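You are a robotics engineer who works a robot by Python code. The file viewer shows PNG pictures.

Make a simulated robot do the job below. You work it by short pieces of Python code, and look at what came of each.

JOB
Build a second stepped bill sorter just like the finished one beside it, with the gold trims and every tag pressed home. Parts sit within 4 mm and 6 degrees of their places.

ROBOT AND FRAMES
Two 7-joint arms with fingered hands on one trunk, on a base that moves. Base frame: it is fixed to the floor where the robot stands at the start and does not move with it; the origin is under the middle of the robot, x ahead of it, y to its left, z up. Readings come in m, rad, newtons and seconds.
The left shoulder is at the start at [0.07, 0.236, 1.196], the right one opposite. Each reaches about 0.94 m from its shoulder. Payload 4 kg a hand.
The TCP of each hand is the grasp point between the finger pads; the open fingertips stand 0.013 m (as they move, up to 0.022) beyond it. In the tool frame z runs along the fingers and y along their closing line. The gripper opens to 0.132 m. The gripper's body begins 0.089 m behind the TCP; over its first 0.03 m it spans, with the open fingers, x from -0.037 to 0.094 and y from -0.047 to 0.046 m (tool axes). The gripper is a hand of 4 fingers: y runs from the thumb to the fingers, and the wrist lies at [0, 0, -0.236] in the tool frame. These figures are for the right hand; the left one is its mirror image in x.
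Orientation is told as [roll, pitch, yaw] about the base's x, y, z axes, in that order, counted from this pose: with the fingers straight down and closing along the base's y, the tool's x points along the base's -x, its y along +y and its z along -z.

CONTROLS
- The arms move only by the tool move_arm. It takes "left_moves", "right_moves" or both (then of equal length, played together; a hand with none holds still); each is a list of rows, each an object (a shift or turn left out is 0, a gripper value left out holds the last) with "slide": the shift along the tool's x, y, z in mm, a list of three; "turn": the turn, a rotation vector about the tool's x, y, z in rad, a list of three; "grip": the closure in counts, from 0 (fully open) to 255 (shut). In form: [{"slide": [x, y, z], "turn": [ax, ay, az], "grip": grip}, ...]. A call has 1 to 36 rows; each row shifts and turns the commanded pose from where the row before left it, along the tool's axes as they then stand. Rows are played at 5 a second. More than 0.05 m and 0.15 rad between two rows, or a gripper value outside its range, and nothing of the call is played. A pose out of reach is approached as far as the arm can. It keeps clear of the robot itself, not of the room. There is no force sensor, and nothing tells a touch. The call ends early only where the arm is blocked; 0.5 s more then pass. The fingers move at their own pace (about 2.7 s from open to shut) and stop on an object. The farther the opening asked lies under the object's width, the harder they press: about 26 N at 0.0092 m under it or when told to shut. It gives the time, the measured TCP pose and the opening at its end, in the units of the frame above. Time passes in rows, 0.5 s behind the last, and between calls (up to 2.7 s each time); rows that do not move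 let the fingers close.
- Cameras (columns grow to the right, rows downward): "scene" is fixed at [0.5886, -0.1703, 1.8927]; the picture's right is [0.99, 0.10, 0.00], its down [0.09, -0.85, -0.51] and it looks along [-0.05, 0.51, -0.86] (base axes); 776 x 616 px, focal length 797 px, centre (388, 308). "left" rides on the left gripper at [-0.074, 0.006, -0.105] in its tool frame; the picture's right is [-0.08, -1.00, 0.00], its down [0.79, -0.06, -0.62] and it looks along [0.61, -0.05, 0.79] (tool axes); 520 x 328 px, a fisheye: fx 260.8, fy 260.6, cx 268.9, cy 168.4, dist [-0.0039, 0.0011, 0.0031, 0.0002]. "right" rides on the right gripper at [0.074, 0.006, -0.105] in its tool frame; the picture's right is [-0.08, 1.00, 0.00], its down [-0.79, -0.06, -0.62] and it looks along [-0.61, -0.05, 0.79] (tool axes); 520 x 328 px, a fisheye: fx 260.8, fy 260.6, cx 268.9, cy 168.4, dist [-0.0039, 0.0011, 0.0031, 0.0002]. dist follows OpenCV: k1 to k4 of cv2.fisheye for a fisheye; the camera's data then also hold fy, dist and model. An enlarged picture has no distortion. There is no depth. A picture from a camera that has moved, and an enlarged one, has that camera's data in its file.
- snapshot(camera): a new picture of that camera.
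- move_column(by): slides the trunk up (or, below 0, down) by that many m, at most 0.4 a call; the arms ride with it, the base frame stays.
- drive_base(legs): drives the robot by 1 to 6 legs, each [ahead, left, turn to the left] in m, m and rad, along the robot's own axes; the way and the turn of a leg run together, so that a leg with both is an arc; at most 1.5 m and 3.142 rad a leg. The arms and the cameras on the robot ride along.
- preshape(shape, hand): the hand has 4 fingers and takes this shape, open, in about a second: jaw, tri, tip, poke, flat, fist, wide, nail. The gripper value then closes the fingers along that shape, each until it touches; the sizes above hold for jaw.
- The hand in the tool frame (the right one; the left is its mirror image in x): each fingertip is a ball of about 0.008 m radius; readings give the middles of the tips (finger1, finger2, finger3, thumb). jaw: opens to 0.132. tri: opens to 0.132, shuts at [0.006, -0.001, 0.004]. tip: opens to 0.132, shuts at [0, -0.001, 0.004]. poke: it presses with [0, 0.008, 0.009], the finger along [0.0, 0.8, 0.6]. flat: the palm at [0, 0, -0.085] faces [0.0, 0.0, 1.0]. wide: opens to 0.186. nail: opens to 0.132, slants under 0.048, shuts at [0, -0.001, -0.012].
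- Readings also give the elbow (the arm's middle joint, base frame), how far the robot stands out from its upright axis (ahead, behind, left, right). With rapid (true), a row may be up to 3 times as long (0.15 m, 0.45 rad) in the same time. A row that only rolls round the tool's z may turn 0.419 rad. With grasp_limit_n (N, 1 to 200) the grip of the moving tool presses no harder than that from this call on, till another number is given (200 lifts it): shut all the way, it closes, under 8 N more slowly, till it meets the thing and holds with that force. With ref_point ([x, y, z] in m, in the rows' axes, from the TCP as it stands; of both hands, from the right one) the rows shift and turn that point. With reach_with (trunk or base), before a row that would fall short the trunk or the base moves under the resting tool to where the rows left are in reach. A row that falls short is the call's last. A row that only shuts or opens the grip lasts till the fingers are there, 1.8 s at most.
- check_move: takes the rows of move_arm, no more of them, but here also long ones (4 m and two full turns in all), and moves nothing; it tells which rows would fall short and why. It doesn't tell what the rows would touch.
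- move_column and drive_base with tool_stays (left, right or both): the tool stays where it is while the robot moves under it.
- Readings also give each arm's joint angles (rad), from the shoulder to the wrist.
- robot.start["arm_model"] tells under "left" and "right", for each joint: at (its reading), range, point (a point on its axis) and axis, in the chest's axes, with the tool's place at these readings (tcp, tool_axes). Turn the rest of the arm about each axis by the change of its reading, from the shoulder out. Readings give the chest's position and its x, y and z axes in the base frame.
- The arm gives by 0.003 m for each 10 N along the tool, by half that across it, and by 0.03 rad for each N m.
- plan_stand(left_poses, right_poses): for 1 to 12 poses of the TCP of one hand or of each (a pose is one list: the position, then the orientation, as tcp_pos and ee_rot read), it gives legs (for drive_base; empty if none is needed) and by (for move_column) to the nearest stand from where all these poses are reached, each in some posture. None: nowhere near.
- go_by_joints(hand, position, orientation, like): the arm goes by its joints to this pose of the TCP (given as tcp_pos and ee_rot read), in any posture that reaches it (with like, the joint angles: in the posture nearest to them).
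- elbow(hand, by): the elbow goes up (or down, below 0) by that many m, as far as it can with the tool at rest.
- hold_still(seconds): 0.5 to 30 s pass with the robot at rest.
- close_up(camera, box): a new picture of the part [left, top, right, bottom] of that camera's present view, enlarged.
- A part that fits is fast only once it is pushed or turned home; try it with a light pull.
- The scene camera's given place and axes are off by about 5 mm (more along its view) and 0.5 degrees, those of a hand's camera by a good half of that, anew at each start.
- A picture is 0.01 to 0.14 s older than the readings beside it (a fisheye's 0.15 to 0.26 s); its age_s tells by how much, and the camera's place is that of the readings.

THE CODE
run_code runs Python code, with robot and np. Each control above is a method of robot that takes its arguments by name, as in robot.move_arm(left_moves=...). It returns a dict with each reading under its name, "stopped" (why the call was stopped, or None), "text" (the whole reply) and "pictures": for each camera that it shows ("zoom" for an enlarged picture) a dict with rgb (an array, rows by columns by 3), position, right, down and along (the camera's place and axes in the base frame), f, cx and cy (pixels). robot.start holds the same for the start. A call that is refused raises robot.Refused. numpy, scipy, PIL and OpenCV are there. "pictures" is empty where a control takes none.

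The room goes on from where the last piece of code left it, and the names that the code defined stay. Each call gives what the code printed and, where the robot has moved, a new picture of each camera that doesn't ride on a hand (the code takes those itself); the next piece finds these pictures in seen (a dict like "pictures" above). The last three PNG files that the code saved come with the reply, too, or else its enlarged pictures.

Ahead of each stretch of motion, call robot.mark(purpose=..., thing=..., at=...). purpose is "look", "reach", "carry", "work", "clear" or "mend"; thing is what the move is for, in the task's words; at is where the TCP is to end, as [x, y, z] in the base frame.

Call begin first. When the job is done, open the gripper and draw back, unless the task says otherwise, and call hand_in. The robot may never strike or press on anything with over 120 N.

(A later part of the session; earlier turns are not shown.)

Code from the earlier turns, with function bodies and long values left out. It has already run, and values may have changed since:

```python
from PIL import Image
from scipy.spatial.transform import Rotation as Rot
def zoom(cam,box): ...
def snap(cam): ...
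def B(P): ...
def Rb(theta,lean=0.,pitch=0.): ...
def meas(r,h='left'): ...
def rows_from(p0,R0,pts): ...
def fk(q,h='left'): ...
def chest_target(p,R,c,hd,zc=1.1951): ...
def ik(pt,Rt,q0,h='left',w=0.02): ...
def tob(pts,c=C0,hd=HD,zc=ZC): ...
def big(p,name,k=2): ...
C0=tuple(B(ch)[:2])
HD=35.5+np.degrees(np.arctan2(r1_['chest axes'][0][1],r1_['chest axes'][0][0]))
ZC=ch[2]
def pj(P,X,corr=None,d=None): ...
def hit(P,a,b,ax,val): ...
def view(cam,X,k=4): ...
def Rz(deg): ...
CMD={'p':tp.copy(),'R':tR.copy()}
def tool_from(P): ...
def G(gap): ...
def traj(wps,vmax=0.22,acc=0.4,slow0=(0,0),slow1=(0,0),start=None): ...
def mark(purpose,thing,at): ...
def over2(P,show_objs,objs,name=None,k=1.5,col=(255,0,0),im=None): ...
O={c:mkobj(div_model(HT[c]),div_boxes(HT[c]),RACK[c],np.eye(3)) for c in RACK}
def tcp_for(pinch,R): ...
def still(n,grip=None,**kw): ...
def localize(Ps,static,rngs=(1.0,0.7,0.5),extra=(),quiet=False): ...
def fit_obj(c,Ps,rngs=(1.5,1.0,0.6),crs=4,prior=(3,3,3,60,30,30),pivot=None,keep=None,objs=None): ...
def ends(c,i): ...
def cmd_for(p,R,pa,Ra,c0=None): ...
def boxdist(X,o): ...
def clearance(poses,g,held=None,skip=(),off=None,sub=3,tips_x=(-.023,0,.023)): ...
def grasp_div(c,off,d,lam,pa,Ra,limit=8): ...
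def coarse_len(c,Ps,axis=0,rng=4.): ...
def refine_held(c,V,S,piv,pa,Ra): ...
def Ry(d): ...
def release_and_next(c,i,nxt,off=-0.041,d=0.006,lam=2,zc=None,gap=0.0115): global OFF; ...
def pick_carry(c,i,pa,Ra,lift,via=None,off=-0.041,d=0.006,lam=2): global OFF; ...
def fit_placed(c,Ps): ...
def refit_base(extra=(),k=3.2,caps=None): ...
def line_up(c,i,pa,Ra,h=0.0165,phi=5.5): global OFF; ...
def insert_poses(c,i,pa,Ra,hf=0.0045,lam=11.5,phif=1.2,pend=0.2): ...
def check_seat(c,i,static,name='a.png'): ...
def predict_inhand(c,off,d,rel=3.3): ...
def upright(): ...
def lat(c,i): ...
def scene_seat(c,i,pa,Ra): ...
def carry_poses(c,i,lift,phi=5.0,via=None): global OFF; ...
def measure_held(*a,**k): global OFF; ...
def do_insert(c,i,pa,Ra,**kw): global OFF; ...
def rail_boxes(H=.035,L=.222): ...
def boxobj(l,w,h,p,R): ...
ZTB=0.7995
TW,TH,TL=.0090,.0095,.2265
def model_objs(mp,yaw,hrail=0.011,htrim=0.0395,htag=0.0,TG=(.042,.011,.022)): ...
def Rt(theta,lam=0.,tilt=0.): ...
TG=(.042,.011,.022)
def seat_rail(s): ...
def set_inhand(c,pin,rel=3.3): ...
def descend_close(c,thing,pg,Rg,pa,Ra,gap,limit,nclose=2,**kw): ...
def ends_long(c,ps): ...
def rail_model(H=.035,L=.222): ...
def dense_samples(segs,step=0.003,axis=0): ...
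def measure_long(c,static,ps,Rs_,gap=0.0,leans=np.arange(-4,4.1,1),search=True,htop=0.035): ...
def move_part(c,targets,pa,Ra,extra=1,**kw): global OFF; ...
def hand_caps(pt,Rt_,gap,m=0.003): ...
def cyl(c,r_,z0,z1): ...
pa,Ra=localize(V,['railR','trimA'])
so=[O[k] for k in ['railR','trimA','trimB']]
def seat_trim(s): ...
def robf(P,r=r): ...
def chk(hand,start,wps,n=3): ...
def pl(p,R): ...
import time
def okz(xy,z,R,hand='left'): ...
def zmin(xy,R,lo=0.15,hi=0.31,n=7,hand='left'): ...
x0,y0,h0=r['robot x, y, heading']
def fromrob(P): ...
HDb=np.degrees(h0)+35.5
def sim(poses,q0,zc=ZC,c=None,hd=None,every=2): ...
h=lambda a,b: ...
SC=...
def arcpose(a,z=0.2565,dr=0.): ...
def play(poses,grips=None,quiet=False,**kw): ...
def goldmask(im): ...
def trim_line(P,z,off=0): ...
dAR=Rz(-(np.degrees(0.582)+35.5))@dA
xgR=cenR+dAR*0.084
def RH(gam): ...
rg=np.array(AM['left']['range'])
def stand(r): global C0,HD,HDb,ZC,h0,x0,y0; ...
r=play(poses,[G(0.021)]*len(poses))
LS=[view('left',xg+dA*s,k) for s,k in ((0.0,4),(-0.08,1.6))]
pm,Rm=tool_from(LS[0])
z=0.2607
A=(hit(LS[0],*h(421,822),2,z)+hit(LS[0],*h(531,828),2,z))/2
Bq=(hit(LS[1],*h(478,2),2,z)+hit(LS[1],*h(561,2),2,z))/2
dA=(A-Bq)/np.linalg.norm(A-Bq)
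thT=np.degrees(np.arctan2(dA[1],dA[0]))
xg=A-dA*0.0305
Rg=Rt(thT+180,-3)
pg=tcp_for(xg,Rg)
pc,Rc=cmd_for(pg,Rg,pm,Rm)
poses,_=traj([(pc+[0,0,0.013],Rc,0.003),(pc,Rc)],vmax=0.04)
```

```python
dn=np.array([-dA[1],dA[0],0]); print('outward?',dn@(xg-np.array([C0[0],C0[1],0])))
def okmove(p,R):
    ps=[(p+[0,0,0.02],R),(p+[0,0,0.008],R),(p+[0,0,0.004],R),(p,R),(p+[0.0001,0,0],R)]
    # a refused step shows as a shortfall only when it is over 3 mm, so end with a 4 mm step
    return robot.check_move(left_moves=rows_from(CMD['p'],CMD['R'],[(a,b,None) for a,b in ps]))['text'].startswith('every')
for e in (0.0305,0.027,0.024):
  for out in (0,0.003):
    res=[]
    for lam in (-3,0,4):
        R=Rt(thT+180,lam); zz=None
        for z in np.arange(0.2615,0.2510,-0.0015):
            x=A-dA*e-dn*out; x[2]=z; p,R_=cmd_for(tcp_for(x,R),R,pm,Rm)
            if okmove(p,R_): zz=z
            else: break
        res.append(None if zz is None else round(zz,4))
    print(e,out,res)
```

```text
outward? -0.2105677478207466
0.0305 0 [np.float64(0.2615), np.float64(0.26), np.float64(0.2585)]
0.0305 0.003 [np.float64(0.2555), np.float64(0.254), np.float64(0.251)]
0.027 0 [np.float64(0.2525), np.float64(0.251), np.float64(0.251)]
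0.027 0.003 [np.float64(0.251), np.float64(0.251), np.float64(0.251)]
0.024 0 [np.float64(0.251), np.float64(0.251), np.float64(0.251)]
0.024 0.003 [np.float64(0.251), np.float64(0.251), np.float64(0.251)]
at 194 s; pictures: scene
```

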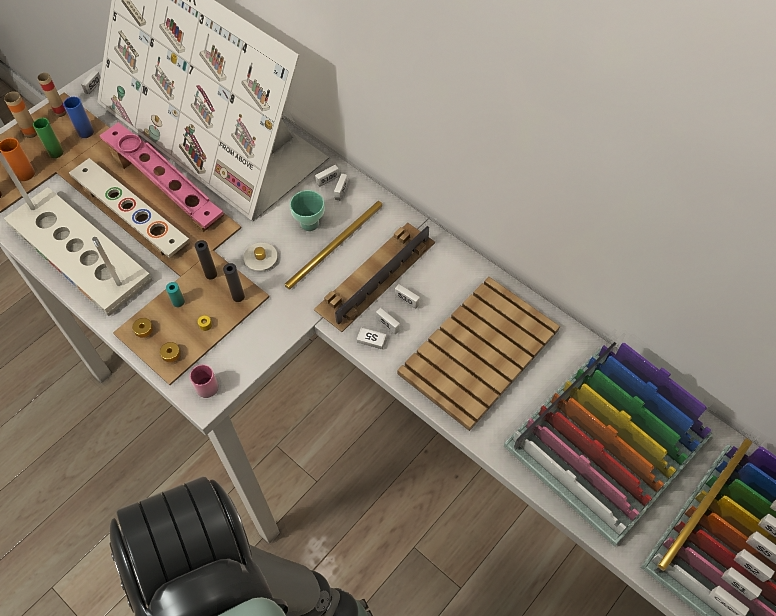

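```python
Rg=Rt(thT+180,-1.5); x=A-dA*0.0272-dn*0.0008; x[2]=0.2555; pg=tcp_for(x,Rg); pc,Rc=cmd_for(pg,Rg,pm,Rm)
poses,_=traj([(pc+[0,0,0.014],Rc,0.003),(pc,Rc)],vmax=0.04); poses+=[poses[-1]]
mark('mend','gold trim',pg)
r=play(poses,[G(0.018)]*len(poses)); print(r['left_fingertips'])
LG=[view('left',xg+dA*s,k) for s,k in ((0.0,4),(-0.08,1.6))]
big(LG[0],'a.png'); big(view('right',xg,4),'b.png'); print(pj(LG[0],A)*2+.5,pj(LG[0],A-[0,0,0.005]+dA*0.0038)*2+.5)
```

```text
t 195.4 stop None tcp [0.3605 0.3402 0.2605] dev mm [-1.  -0.9  0.3] rot dev deg [ 0.14  0.02 -0.14] gap 0.0177 q [-0.08  0.31 -0.77  0.79 -0.16 -0.5   0.91]
[[-0.0229, 0.0167, 0.0052], [-0.0005, 0.0169, 0.0053], [0.023, 0.0169, 0.0051], [0.0005, -0.0185, 0.0038]]
[484.7444 917.6506] [483.6931 907.5836]
at 195 s; pictures: scene, a.png, b.png
```

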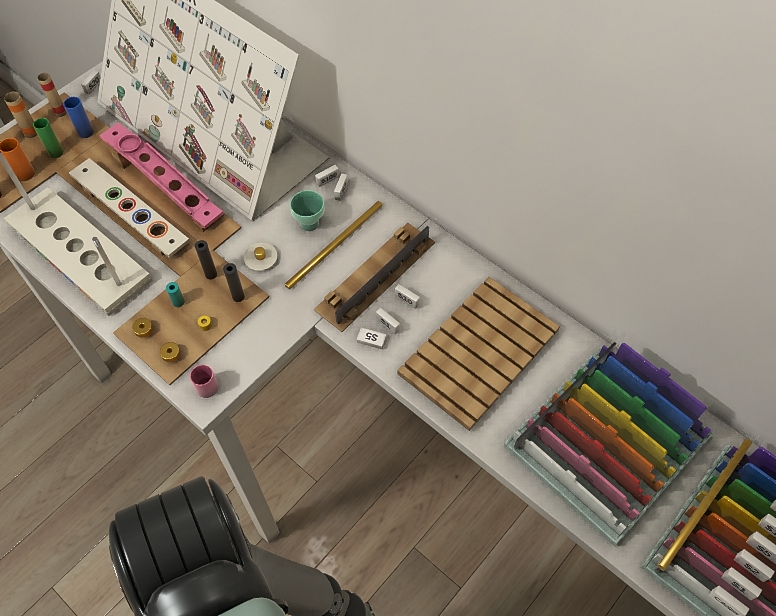

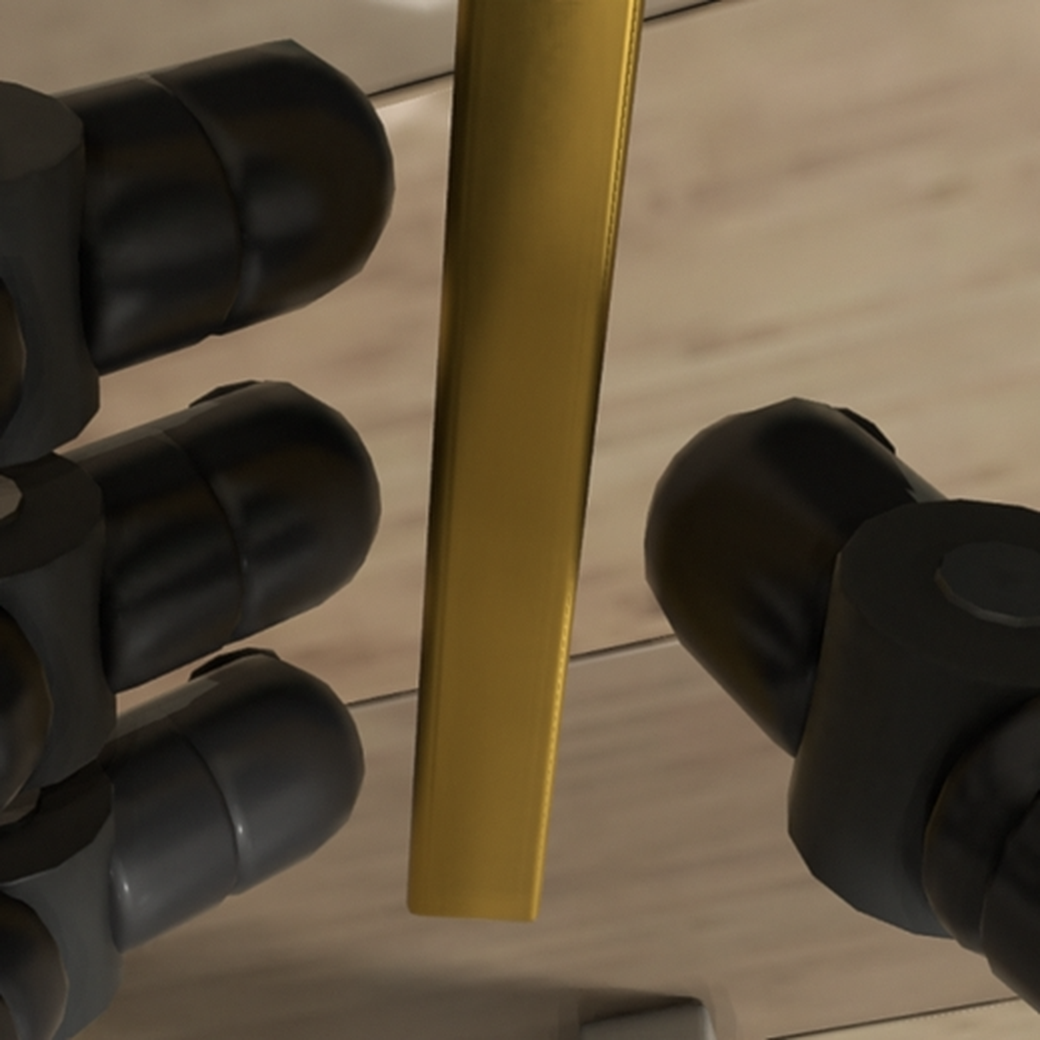

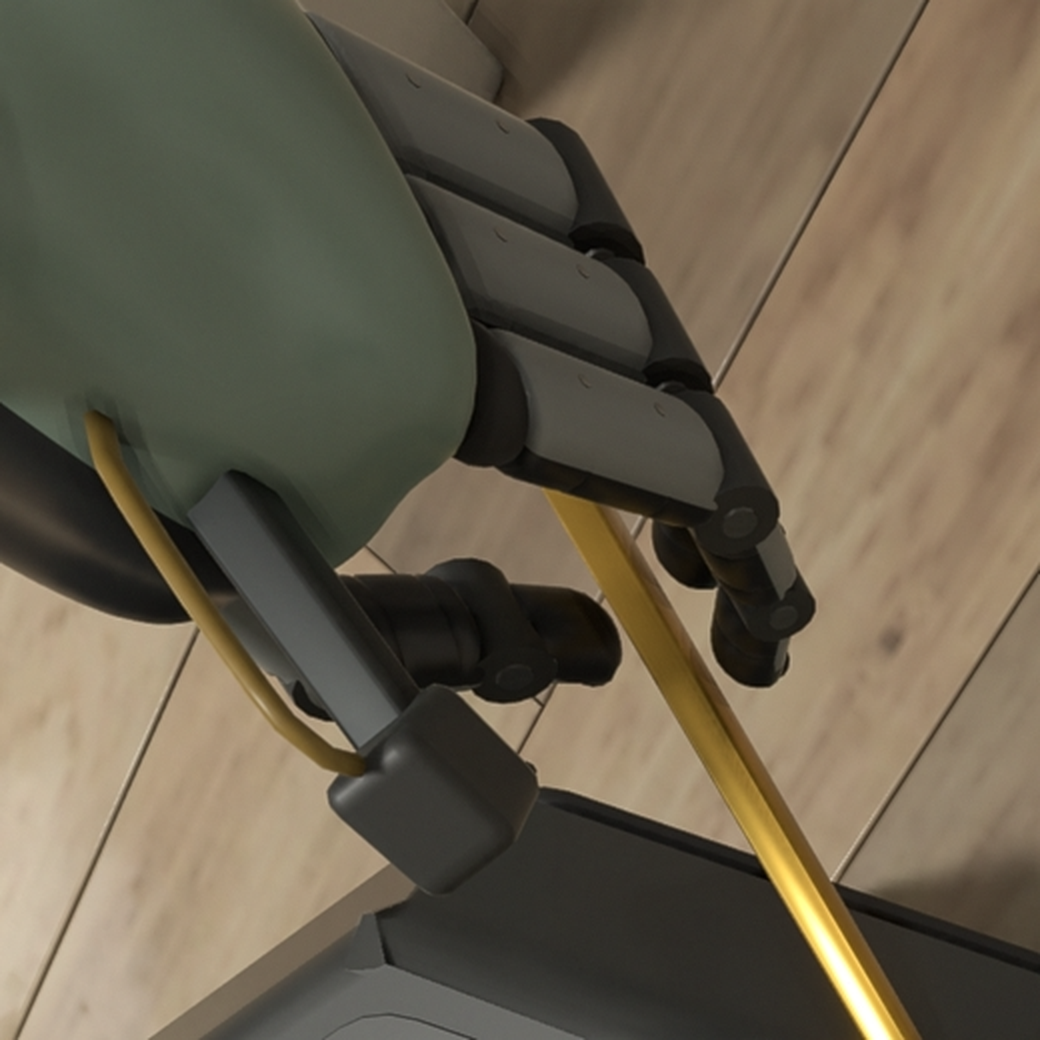

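```python
mark('mend','gold trim',pg+[0,0,0.03])
r=still(2,255,grasp_limit_n=15); print(r['left_fingertips'])
Zc=[zoom('left',b) for b in ([230,0,300,70],[225,105,305,185])]
poses,_=traj([(CMD['p']+[0,0,0.03],CMD['R'])],vmax=0.06,acc=0.15); poses+=[poses[-1]]
r=play(poses); print(r['left_fingertips'],'elbow',B(np.array(r['left_elbow'])))
Zd=[zoom('left',b) for b in ([230,0,300,70],[225,105,305,185])]
Image.fromarray(np.vstack([np.hstack([z['rgb'] for z in Z]) for Z in (Zc,Zd)])).save('a.png'); big(snap('right'),'b.png')
```

```text
t 196.7 stop None tcp [0.3601 0.3404 0.2607] dev mm [-1.4 -0.7  0.5] rot dev deg [ 0.06  0.11 -0.14] gap 0.0045 q [-0.08  0.31 -0.77  0.79 -0.16 -0.5   0.91]
[[-0.0238, 0.0094, 0.0059], [-0.0001, 0.0109, 0.0043], [0.0226, 0.011, 0.0045], [0.0005, -0.0123, 0.004]]
t 198.2 stop None tcp [0.3615 0.3404 0.2918] dev mm [ 0.  -0.7  1.6] rot dev deg [ 0.04  0.06 -0.31] gap 0.0044 q [-0.15  0.4  -0.77  1.03 -0.19 -0.61  0.97]
[[-0.0238, 0.0094, 0.0059], [-0.0001, 0.0109, 0.0043], [0.0226, 0.011, 0.0045], [0.0005, -0.0123, 0.004]] elbow [0.2015 0.2303 0.8338]
at 198 s; pictures: scene, a.png, b.png
```

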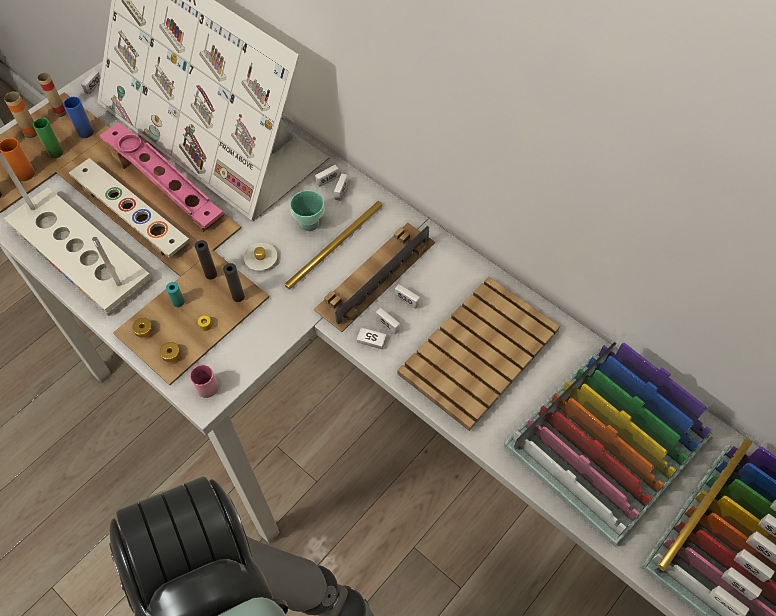

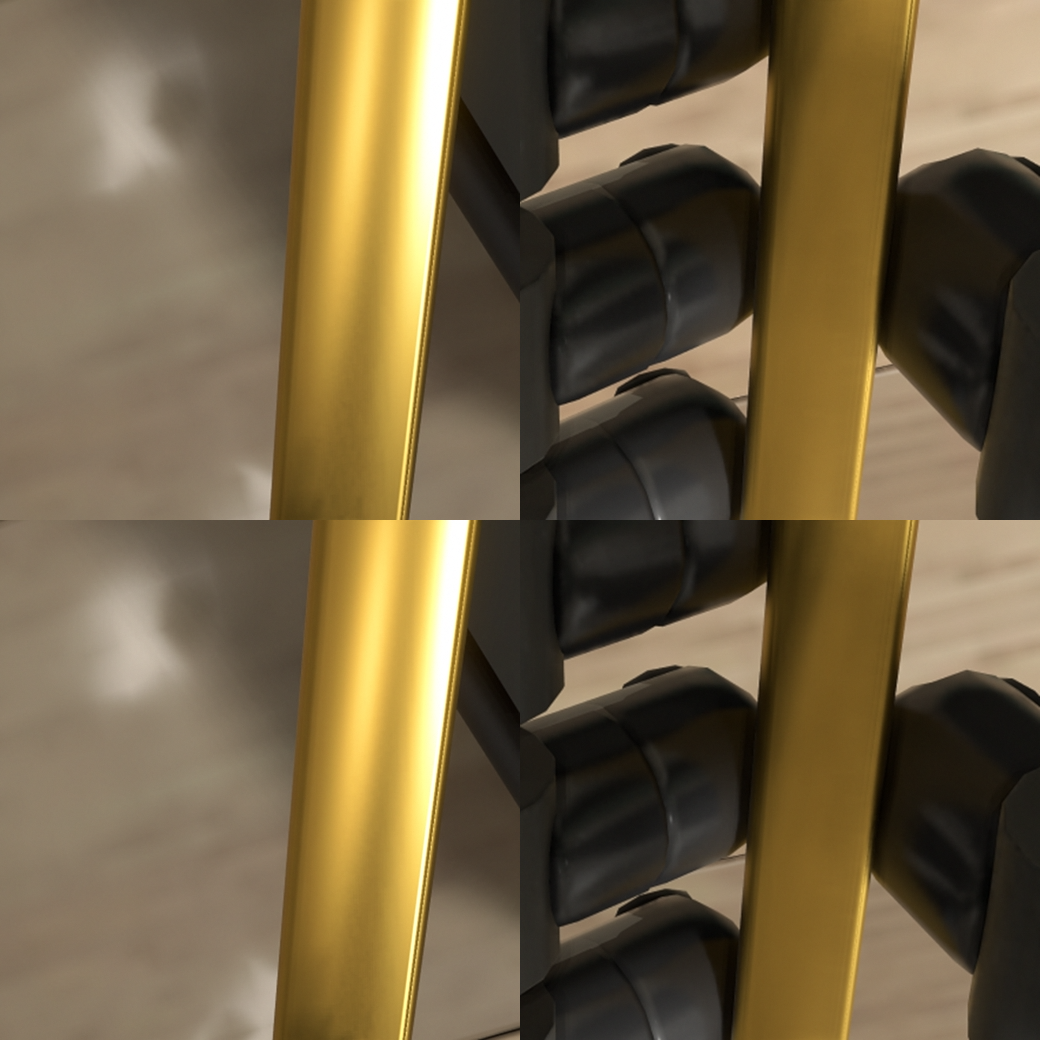

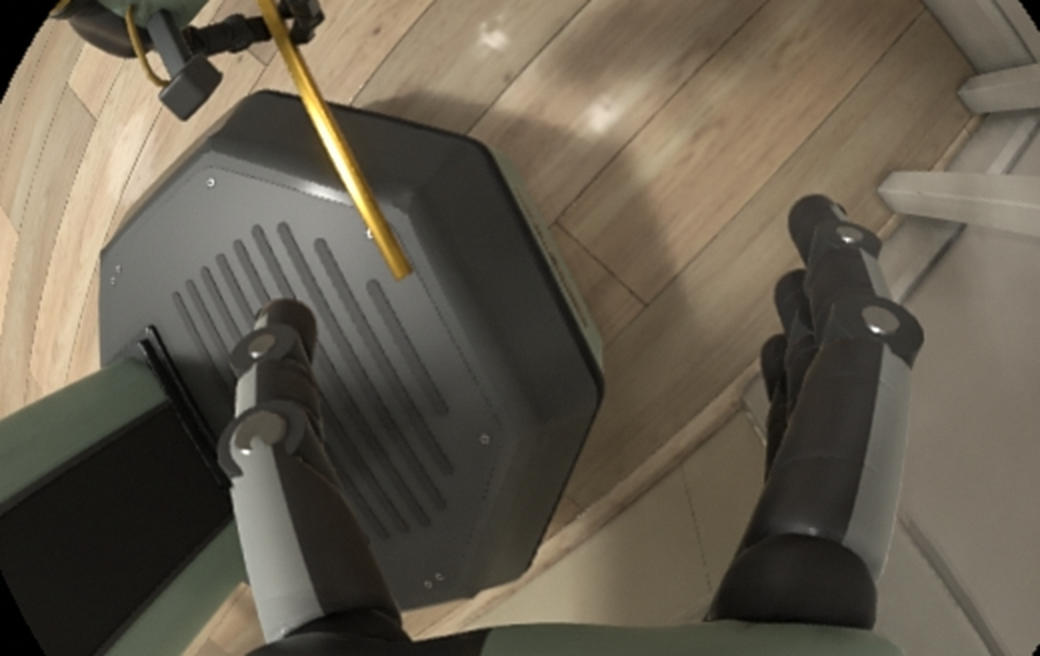

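```python
pm,Rm=meas(r)
Rv=view('right',fromrob([0.205,0.06,0.28]),5); big(Rv,'a.png')
print(O['bars']['boxes'][:3],len(O['bars']['boxes']),O['bars']['p'])
Bq=np.array([[b[0],b[1]] for b in O['bars']['boxes']])+O['bars']['p']; print(Bq[:,0].min(0),Bq[:,1].max(0))
for u_ in (0.25,0.30):
  for roll in (62,70,80):
    R=Rb(90,0,roll); p=np.array([u_,0.56,0.825]); best=[]
    for q0 in [np.array([1.5,0.6,-2.0,1.6,-1.1,0,-1.7]),np.array([0.6,0.6,-1.0,1.6,-0.5,-1,-1.7]),np.array([0.6,0.4,-1.0,1.6,-0.5,1,-1.7])]:
        q,e,m,pts=ik(*chest_target(p,R,C0,HD,1.29),q0)
        if e<0.002: best.append((round(m,2),np.round(q,2).tolist(),np.round(tob(pts[3],C0,HD,1.29)[0],2).tolist()))
    print(u_,roll,max(best) if best else None)
```

```text
[(array([-0.07  , -0.0255,  0.    ]), array([ 0.07  , -0.0025,  0.012 ])), (array([-0.07  ,  0.0025,  0.    ]), array([0.07  , 0.0255, 0.012 ])), (array([-0.07  ,  0.0305,  0.    ]), array([0.07  , 0.0535, 0.012 ]))] 9 [0.3036 0.6308 0.8   ]
[0.2336 0.6053 0.8   ] [0.3736 0.8523 0.812 ]
0.25 62 None
0.25 70 None
0.25 80 None
0.3 62 None
0.3 70 None
0.3 80 None
at 198 s; pictures: a.png
```

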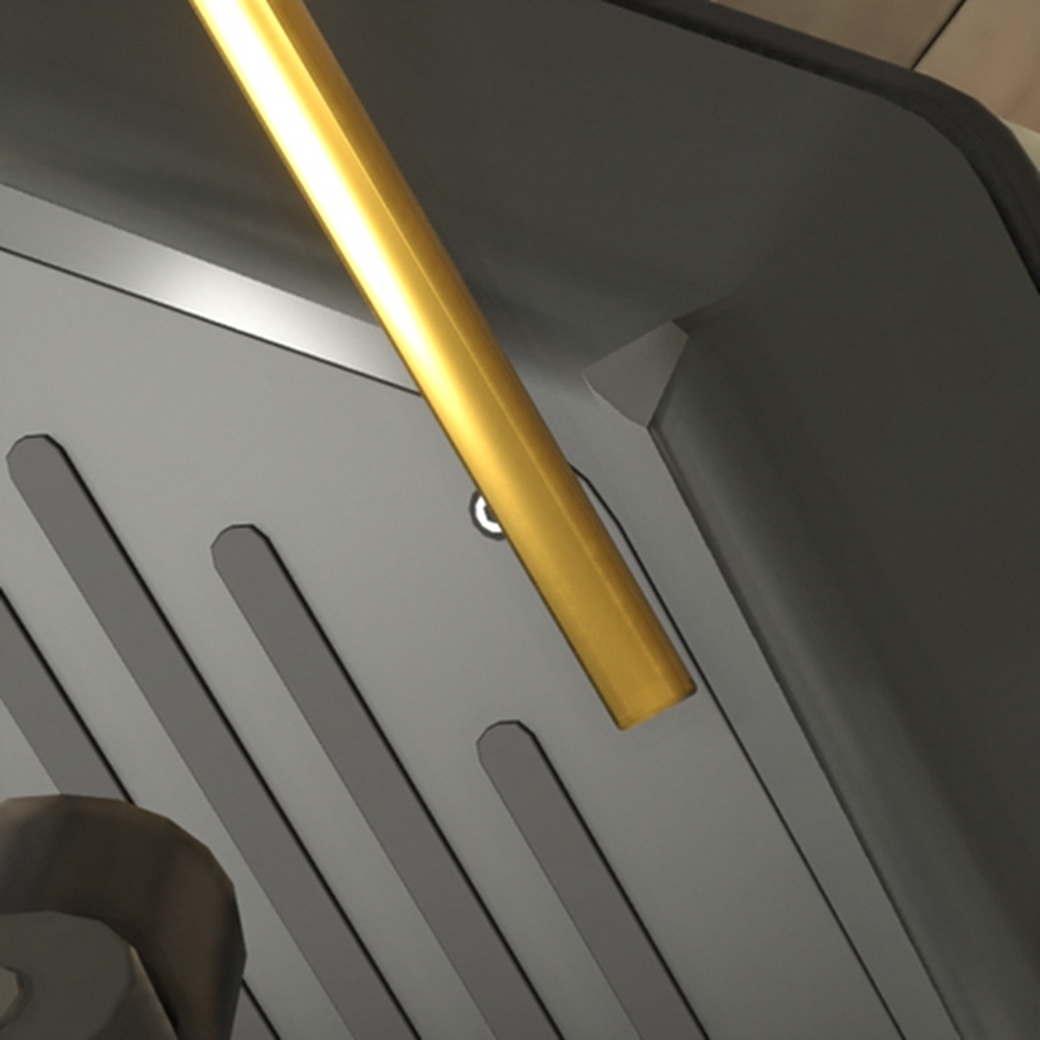

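```python
def ikbest(p,R,c=None,hd=None,zc=None,n=10,seed=0):
    c=C0 if c is None else c; hd=HD if hd is None else hd; zc=ZC if zc is None else zc
    rng=np.random.default_rng(seed); out=[]
    pt_,Rt_=chest_target(p,R,c,hd,zc)
    for i in range(n):
        q0=rg[:,0]+(rg[:,1]-rg[:,0])*rng.uniform(0.15,0.85,7)
        q,e,m,pts=ik(pt_,Rt_,q0)
        if e<0.002 and Rot.from_matrix(fk(q)[1]@Rt_.T).magnitude()<0.01: out.append((round(float(m),2),np.round(q,2).tolist(),np.round(tob(pts[3],c,hd,zc)[0],2).tolist()))
    return sorted(out,reverse=True)
t0=time.time()
for th in (90,70):
  for zc in (1.29,1.16):
    R=Rz(th-90)@Rb(90,0,68); p=np.array([0.26,0.565,0.818]); o_=ikbest(p,R,zc=zc,n=8); print(th,zc,o_[:1],round(time.time()-t0))
print(np.round(Rb(90,0,68),2))
```

```text
90 1.29 [] 2
90 1.16 [] 4
70 1.29 [(0.0, [0.01, -0.4, 0.13, 1.59, 1.47, 0.01, -0.02], [0.45, 0.19, 0.97])] 6
70 1.16 [] 7
[[-0.   -0.37 -0.93]
 [-1.    0.    0.  ]
 [ 0.    0.93 -0.37]]
at 198 s; pictures: none, as the robot has not moved
```

```python
t0=time.time()
for th in (60,50,40):
  for zc in (1.29,1.16):
    R=Rz(th-90)@Rb(90,0,68); p=np.array([0.222,0.57,0.818]); o_=ikbest(p,R,zc=zc,n=10); print(th,zc,o_[:1],o_[-1:],round(time.time()-t0))
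```

```text
60 1.29 [(0.11, [-0.16, -0.3, 0.07, 1.76, 1.32, -0.12, -0.08], [0.4, 0.15, 0.96])] [(0.1, [-0.16, -0.3, 0.07, 1.76, 1.32, -0.12, -0.08], [0.4, 0.15, 0.96])] 3
60 1.16 [(0.02, [-0.1, -0.38, 0.03, 2.16, 1.4, -0.11, -0.54], [0.43, 0.16, 0.84])] [(0.02, [-0.1, -0.38, 0.03, 2.16, 1.4, -0.11, -0.54], [0.43, 0.16, 0.84])] 7
50 1.29 [(0.21, [-0.31, -0.19, -0.02, 1.86, 1.23, -0.2, -0.05], [0.35, 0.12, 0.96])] [(0.21, [-0.31, -0.19, -0.02, 1.86, 1.23, -0.2, -0.05], [0.35, 0.12, 0.96])] 11
50 1.16 [(0.12, [-0.25, -0.29, -0.04, 2.26, 1.32, -0.24, -0.54], [0.39, 0.13, 0.83])] [(0.12, [-0.25, -0.29, -0.04, 2.26, 1.32, -0.24, -0.54], [0.39, 0.13, 0.83])] 14
40 1.29 [(0.34, [-0.44, -0.06, -0.08, 1.94, 1.12, -0.27, 0.02], [0.29, 0.09, 0.96])] [(0.34, [-0.44, -0.06, -0.08, 1.94, 1.12, -0.27, 0.02], [0.29, 0.09, 0.96])] 17
40 1.16 [(0.17, [-0.39, -0.17, -0.08, 2.35, 1.22, -0.38, -0.47], [0.33, 0.09, 0.83])] [(0.17, [-0.39, -0.17, -0.08, 2.35, 1.22, -0.38, -0.47], [0.33, 0.09, 0.83])] 20
at 198 s; pictures: none, as the robot has not moved
```

```python
mark('mend','gold trim',CMD['p']+[0,0,0.13])
r=robot.move_column(by=0.13); CMD['last']=r; CMD['p']=CMD['p']+[0,0,0.13]; stand(r); print(r['stopped'],meas(r)[0],CMD['p'],r['left_fingertips'],r['left_finger_gap'])
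Ze=[zoom('left',b) for b in ([230,0,300,70],[225,105,305,185])]
Image.fromarray(np.vstack([np.hstack([z['rgb'] for z in Z]) for Z in (Zd,Ze)])).save('a.png')
RR=lambda th,roll: Rz(th-90)@Rb(90,0,roll)
wps=[(np.array([0.30,0.42,0.49]),RR(10,15),0.05),(np.array([0.235,0.49,0.72]),RR(15,45),0.06),(np.array([0.225,0.50,0.865]),RR(15,62),0.035),(np.array([0.222,0.565,0.845]),RR(45,68))]
poses,_=traj(wps,vmax=0.18,acc=0.25); print(len(poses))
q=sim(poses,np.array(r['left_joint angles']),zc=ZC,every=3)
print(robot.check_move(left_moves=rows_from(CMD['p'],CMD['R'],[(p,R_,None) for p,R_ in poses]))['text'][:400])
print(np.round([p+R_@[-0.2,0,0.005] for p,R_ in poses[::2]],3))
```

```text
stand [0.508 0.062] 68.5 1.2914
None [0.3617 0.341  0.4193] [0.3615 0.3411 0.4202] [[-0.0238, 0.0094, 0.0059], [-0.0001, 0.0109, 0.0043], [0.0226, 0.011, 0.0045], [0.0005, -0.0123, 0.004]] 0.0044
24
0 [0.36  0.343 0.422] err 0.000 marg 0.86 [-0.05  0.46 -0.99  1.01 -0.21 -0.57  1.21] elbow [0.19 0.26 0.97]
3 [0.336 0.373 0.449] err 0.000 marg 0.96 [-0.11  0.56 -0.94  1.17 -0.12 -0.62  1.35] elbow [0.16 0.25 0.98]
6 [0.3   0.419 0.501] err 0.000 marg 0.95 [-0.2   0.69 -0.9   1.39  0.06 -0.72  1.54] elbow [0.11 0.25 1.01]
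9 [0.269 0.453 0.598] err 0.000 marg 0.80 [-0.18  0.93 -1.12  1.71  0.49 -0.89  1.51] elbow [0.06 0.28 1.06]
12 [0.243 0.482 0.697] err 0.000 marg 0.45 [-0.43  0.94 -0.92  1.93  1.01 -0.86  0.99] elbow [0.04 0.24 1.08]
15 [0.229 0.496 0.802] err 0.000 marg 0.29 [-0.86  0.52 -0.28  2.19  0.96 -0.55  0.42] elbow [0.08 0.07 1.07]
18 [0.224 0.524 0.857] err 0.000 marg 0.27 [-0.75  0.13 -0.15  2.25  1.   -0.41  0.07] elbow [0.2  0.03 1.02]
21 [0.222 0.558 0.847] err 0.000 marg 0.29 [-0.46 -0.11 -0.09  2.05  1.16 -0.29 -0.09] elbow [0.31 0.08 0.97]
23 [0.222 0.565 0.845] err 0.000 marg 0.26 [-0.4  -0.15 -0.06  2.    1.19 -0.25 -0.1 ] elbow [0.33 0.09 0.96]
every row is in reach
left fingertips at the last pose, as now bent (base frame): [[0.529, 0.343, 0.854], [0.506, 0.339, 0.855], [0.483, 0.335, 0.855], [0.508, 0.329, 0.834]]
[[0.549 0.278 0.416]
 [0.542 0.315 0.429]
 [0.525 0.382 0.454]
 [0.497 0.45  0.495]
 [0.474 0.485 0.559]
 [0.454 0.511 0.626]
 [0.435 0.535 0.693]
 [0.424 0.548 0.763]
 [0.419 0.555 0.835]
 [0.402 0.615 0.853]
 [0.378 0.674 0.847]
 [0.362 0.706 0.844]]
at 200 s; pictures: scene, a.png
```

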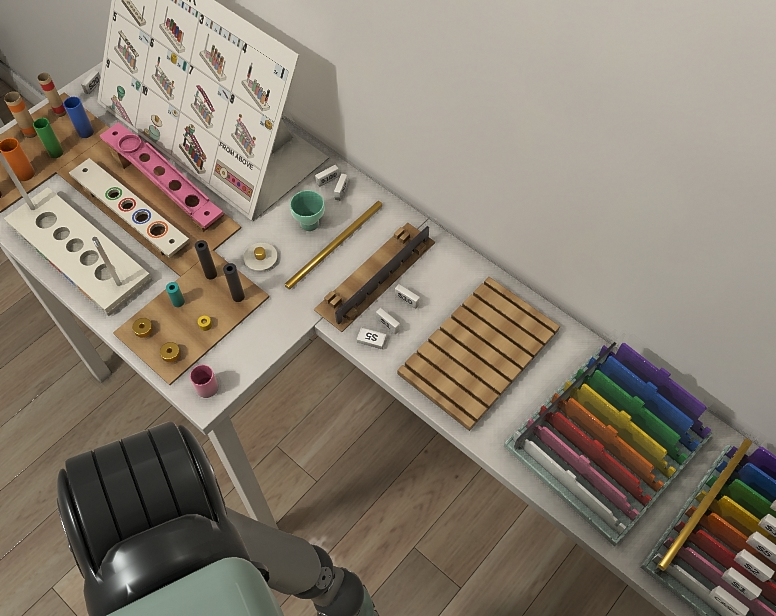

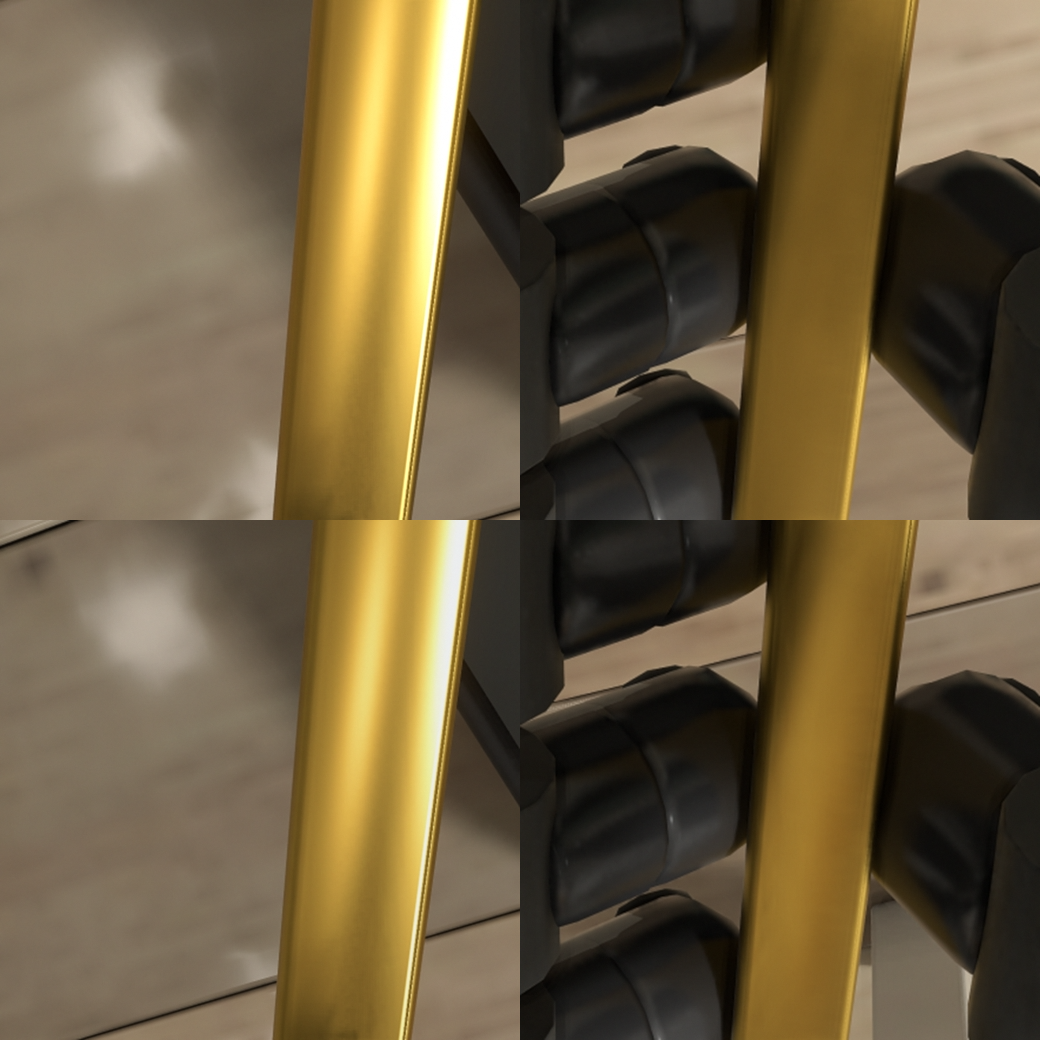

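```python
wps=[(np.array([0.30,0.42,0.49]),RR(5,15),0.05),(np.array([0.235,0.49,0.72]),RR(8,45),0.06),(np.array([0.225,0.50,0.875]),RR(10,62),0.035),(np.array([0.222,0.565,0.848]),RR(45,68))]
poses,_=traj(wps,vmax=0.17,acc=0.25); poses+=[poses[-1]]
print(robot.check_move(left_moves=rows_from(CMD['p'],CMD['R'],[(p,R_,None) for p,R_ in poses]))['text'][:100])
print(np.round([p+R_@[-0.2,0,0.005] for p,R_ in poses[14:]],3))
mark('mend','gold trim',poses[-1][0])
r=play(poses); print(r['left_fingertips'],'elbow',B(np.array(r['left_elbow'])))
Ze=[zoom('left',b) for b in ([230,0,300,70],[225,105,305,185])]
Image.fromarray(np.vstack([np.hstack([z['rgb'] for z in Z]) for Z in (Zd,Ze)])).save('a.png')
S=view('scene',np.array([0.28,0.63,0.84]),3.5); big(S,'b.png',1); big(snap('left'),'c.png')
```

```text
every row is in reach
left fingertips at the last pose, as now bent (base frame): [[0.529, 0.343, 0.
[[0.43  0.525 0.753]
 [0.427 0.529 0.786]
 [0.425 0.533 0.819]
 [0.422 0.542 0.851]
 [0.416 0.569 0.861]
 [0.409 0.598 0.861]
 [0.4   0.626 0.858]
 [0.389 0.653 0.854]
 [0.378 0.678 0.851]
 [0.368 0.696 0.848]
 [0.362 0.706 0.847]
 [0.36  0.71  0.846]
 [0.36  0.71  0.846]]
t 206.1 stop None tcp [0.2216 0.5654 0.85  ] dev mm [-0.4  0.4  2. ] rot dev deg [-0.07 -0.07 -0.1 ] gap 0.0044 q [-0.4  -0.08 -0.12  2.02  1.27 -0.29 -0.1 ]
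[[-0.0233, 0.0094, 0.006], [0.0001, 0.0102, 0.0049], [0.0226, 0.011, 0.0045], [0.0005, -0.0123, 0.004]] elbow [0.3075 0.1033 0.9611]
at 206 s; pictures: scene, a.png, b.png, c.png
```

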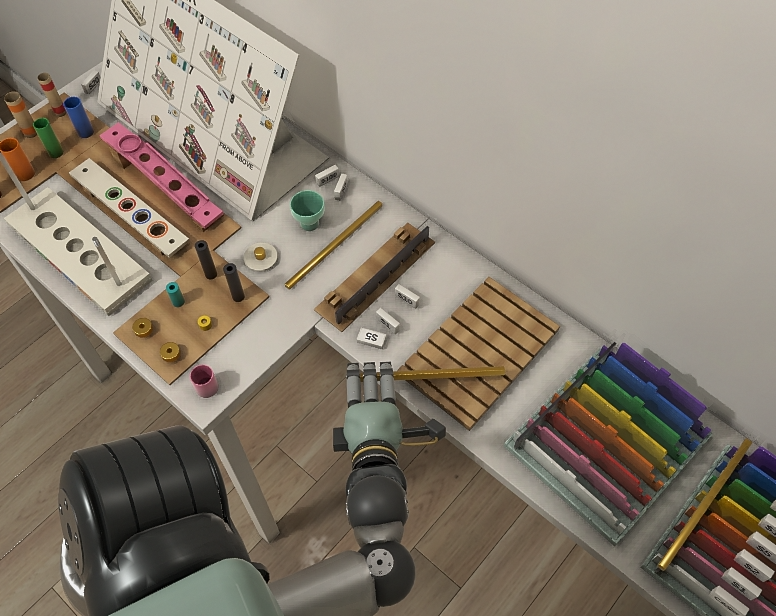

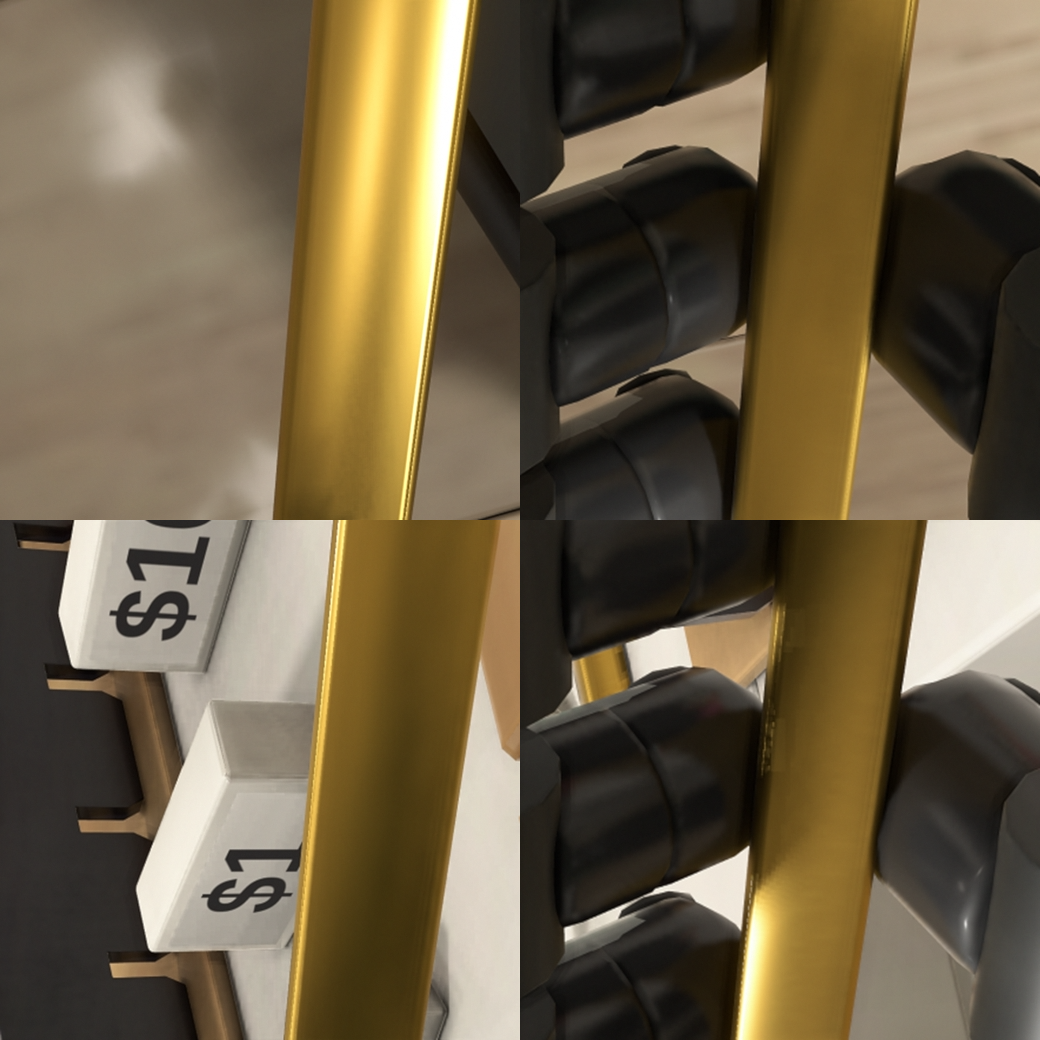

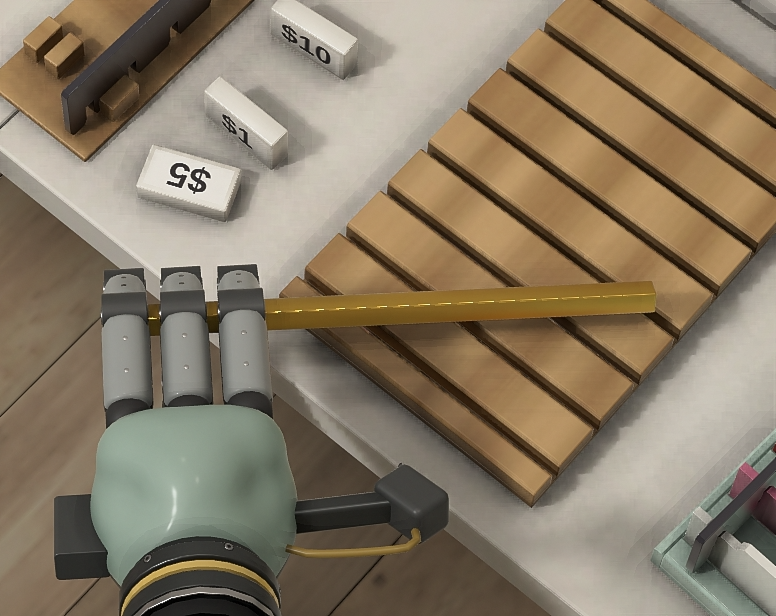

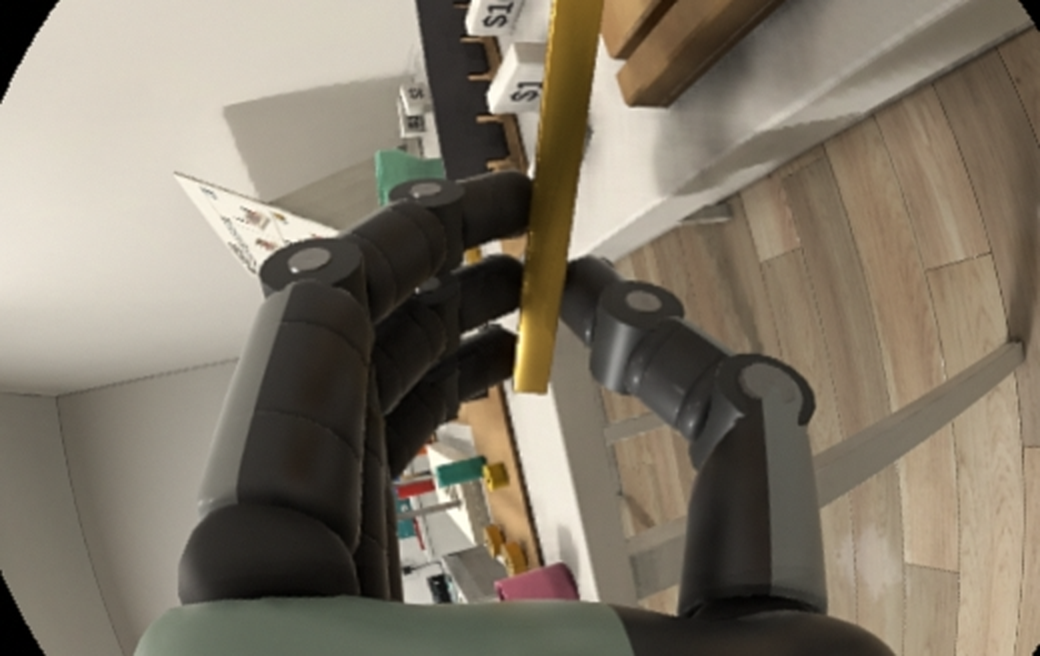

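```python
print(TL,TW,TH)
for k,dp in (('$10',(-0.001,-0.001,0)),('$1',(0.003,0,0))):
    O[k]['p']=O[k]['p']+dp; fit_obj(k,[SC['tags']],rngs=(2,1.2,0.8,0.5),crs=0,prior=(4,4,0.05,0.5,0.5,100))
for k,dp in (('$100',(0.0065,-0.001,0)),('$2',(0.0075,-0.0015,0))):
    O[k]['p']=O[k]['p']+dp; fit_obj(k,[SC['back']],rngs=(2,1.2,0.8,0.5),crs=0,prior=(4,4,0.05,0.5,0.5,100))
# $5 lies on its face
cs=[hit(SC['tags'],(a+.5)/1.5-.5,(b+.5)/1.5-.5,2,ZTB+TW) for a,b in ((341,519),(571,578),(529,690),(301,626))]; cs=np.array(cs); print(np.round(cs,4),[round(np.linalg.norm(cs[i]-cs[(i+1)%4]),4) for i in range(4)])
ex=(cs[1]-cs[0]+cs[2]-cs[3]); ex/=np.linalg.norm(ex); ez=np.array([ex[1],-ex[0],0]); R5=np.stack([ex,np.cross(ez,ex),ez],1)
O['$5']['R']=R5; O['$5']['p']=cs.mean(0)-[0,0,TW/2]-ez*TH/2
fit_obj('$5',[SC['tags']],rngs=(1.2,0.8,0.5),crs=0,prior=(4,4,0.05,0.5,100,0.5))
a=over2(SC['tags'],[O[k] for k in ('$1','$10','$5')],O.values(),k=1.4)[100:760,350:950]; b=over2(SC['back'],[O[k] for k in ('$100','$2')],O.values(),k=1.4)[:660,300:900]; Image.fromarray(np.hstack([a,b])).save('a.png')
c='trimB'; o=O[c]; o['hR']=np.array([[1,0,0],[0,0,-1],[0,1,0.]]).T; o['hp']=np.array([-0.086,-0.009,0.0045]); o['hR']=Rz(2.2)@o['hR']; o['piv']=np.array([0.086,0,0.005])
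pm,Rm=meas(r); OFF=pm-CMD['p']
V=[view('left',X,k) for X,k in [(pm+Rm@[-0.06,0,0.02],1.6),(pm,3),(np.array([0.14,0.7,0.81]),3)]]
for P in V: P['caps']=hand_caps(*tool_from(P),0.005,0.001)
o['p']=pm+Rm@o['hp']; o['R']=Rm@o['hR']
pa,Ra=localize(V,['railR','bars','$10','$1'])
o['p']=pa+Ra@o['hp']; o['R']=Ra@o['hR']
S=view('scene',o['p'],5); S['caps']=[]
so=[O[k] for k in ('trimB','railR','bars','$10','$1')]
over2(S,so,O.values(),'b.png',k=1.5); over2(V[0],so,O.values(),'c.png',k=2)
```

```text
0.2265 0.009 0.0095
fit $10 [0.1578 0.7242 0.7995] rot deg xyz [ 0.   -0.    4.46] [(87, 0.13)]
fit $1 [0.1647 0.6696 0.7995] rot deg xyz [-0.   -0.   -1.92] [(70, 0.1)]
fit $100 [-0.1098  0.8191  0.7995] rot deg xyz [ 0.  -0.  76.4] [(85, 0.15)]
fit $2 [-0.0747  0.8165  0.7995] rot deg xyz [ -0.     0.   115.42] [(99, 0.19)]
[[0.1402 0.6344 0.8085]
 [0.178  0.6522 0.8085]
 [0.1873 0.6309 0.8085]
 [0.1494 0.6141 0.8085]] [np.float64(0.0419), np.float64(0.0232), np.float64(0.0414), np.float64(0.0222)]
fit $5 [0.1617 0.6374 0.804 ] rot deg xyz [90.   -0.   23.85] [(50, 0.07)]
Traceback (most recent call last):
  File "code138", line 17, in <module>
    pa,Ra=localize(V,['railR','bars','$10','$1'])
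          ~~~~~~~~^^^^^^^^^^^^^^^^^^^^^^^^^^^^^^^
  File "code35", line 33, in localize
    t,qual=coarse(Ps,[O[c] for c in static],objs); d=d*1e3; d[:3]-=Rs.T@t*1e3
           ~~~~~~^^^^^^^^^^^^^^^^^^^^^^^^^^^^^^^^
  File "code35", line 24, in coarse
    L=[vis_pts(P,o,objs) for o in objs_fit]; X=np.concatenate([l[0] for l in L]); n=np.concatenate([l[1] for l in L])
       ~~~~~~~^^^^^^^^^^
  File "code35", line 3, in vis_pts
    Xl,Dl=o.get('smp') or samples(o['segs']); X=Xl@o['R'].T+o['p']; D=Dl@o['R'].T; C,R=pose(P)
                                                ~~^~~~~~~~~
ValueError: matmul: Input operand 1 has a mismatch in its core dimension 0, with gufunc signature (n?,k),(k,m?)->(n?,m?) (size 3 is different from 0)
at 206 s; pictures: a.png
```

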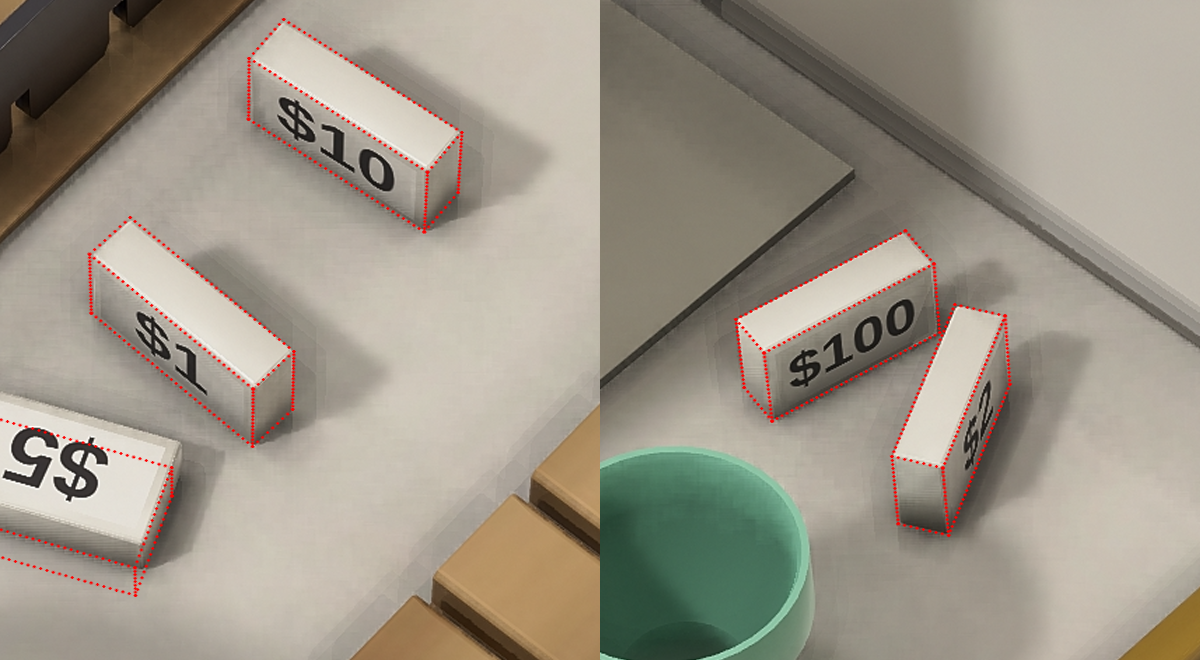

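```python
print(TG,O['$5']['boxes'])
GL,GW,GH=0.042,0.011,0.022
cs=np.array([hit(SC['tags'],(a+.5)/1.5-.5,(b+.5)/1.5-.5,2,ZTB+GW) for a,b in ((341,519),(571,578),(529,690),(301,626))])
O['$5']['R']=R5; O['$5']['p']=cs.mean(0)-[0,0,GW/2]-ez*GH/2
fit_obj('$5',[SC['tags']],rngs=(1.2,0.8,0.5),crs=0,prior=(4,4,0.05,0.5,100,0.5))
pa,Ra=localize(V,['railR','$10','$1'])
o['p']=pa+Ra@o['hp']; o['R']=Ra@o['hR']
S=view('scene',o['p'],5); S['caps']=[]
so=[O[k] for k in ('trimB','railR','$10','$1','$5')]
over2(S,so,O.values(),'b.png',k=1.5); over2(V[0],so,O.values(),'c.png',k=2)
```

```text
(0.042, 0.011, 0.022) [(array([-0.021 , -0.0055,  0.    ]), array([0.021 , 0.0055, 0.022 ]))]
fit $5 [0.1597 0.6421 0.805 ] rot deg xyz [90.   -0.   24.17] [(81, 0.11)]
localize q 1.63 d [-0.26  1.43 -0.37 -0.9   0.57  0.63] n 475 med 0.15 act-cmd mm [ 1.06 -1.99  1.99] deg [-0.24 -0.22 -0.09]
at 206 s; pictures: b.png, c.png
```

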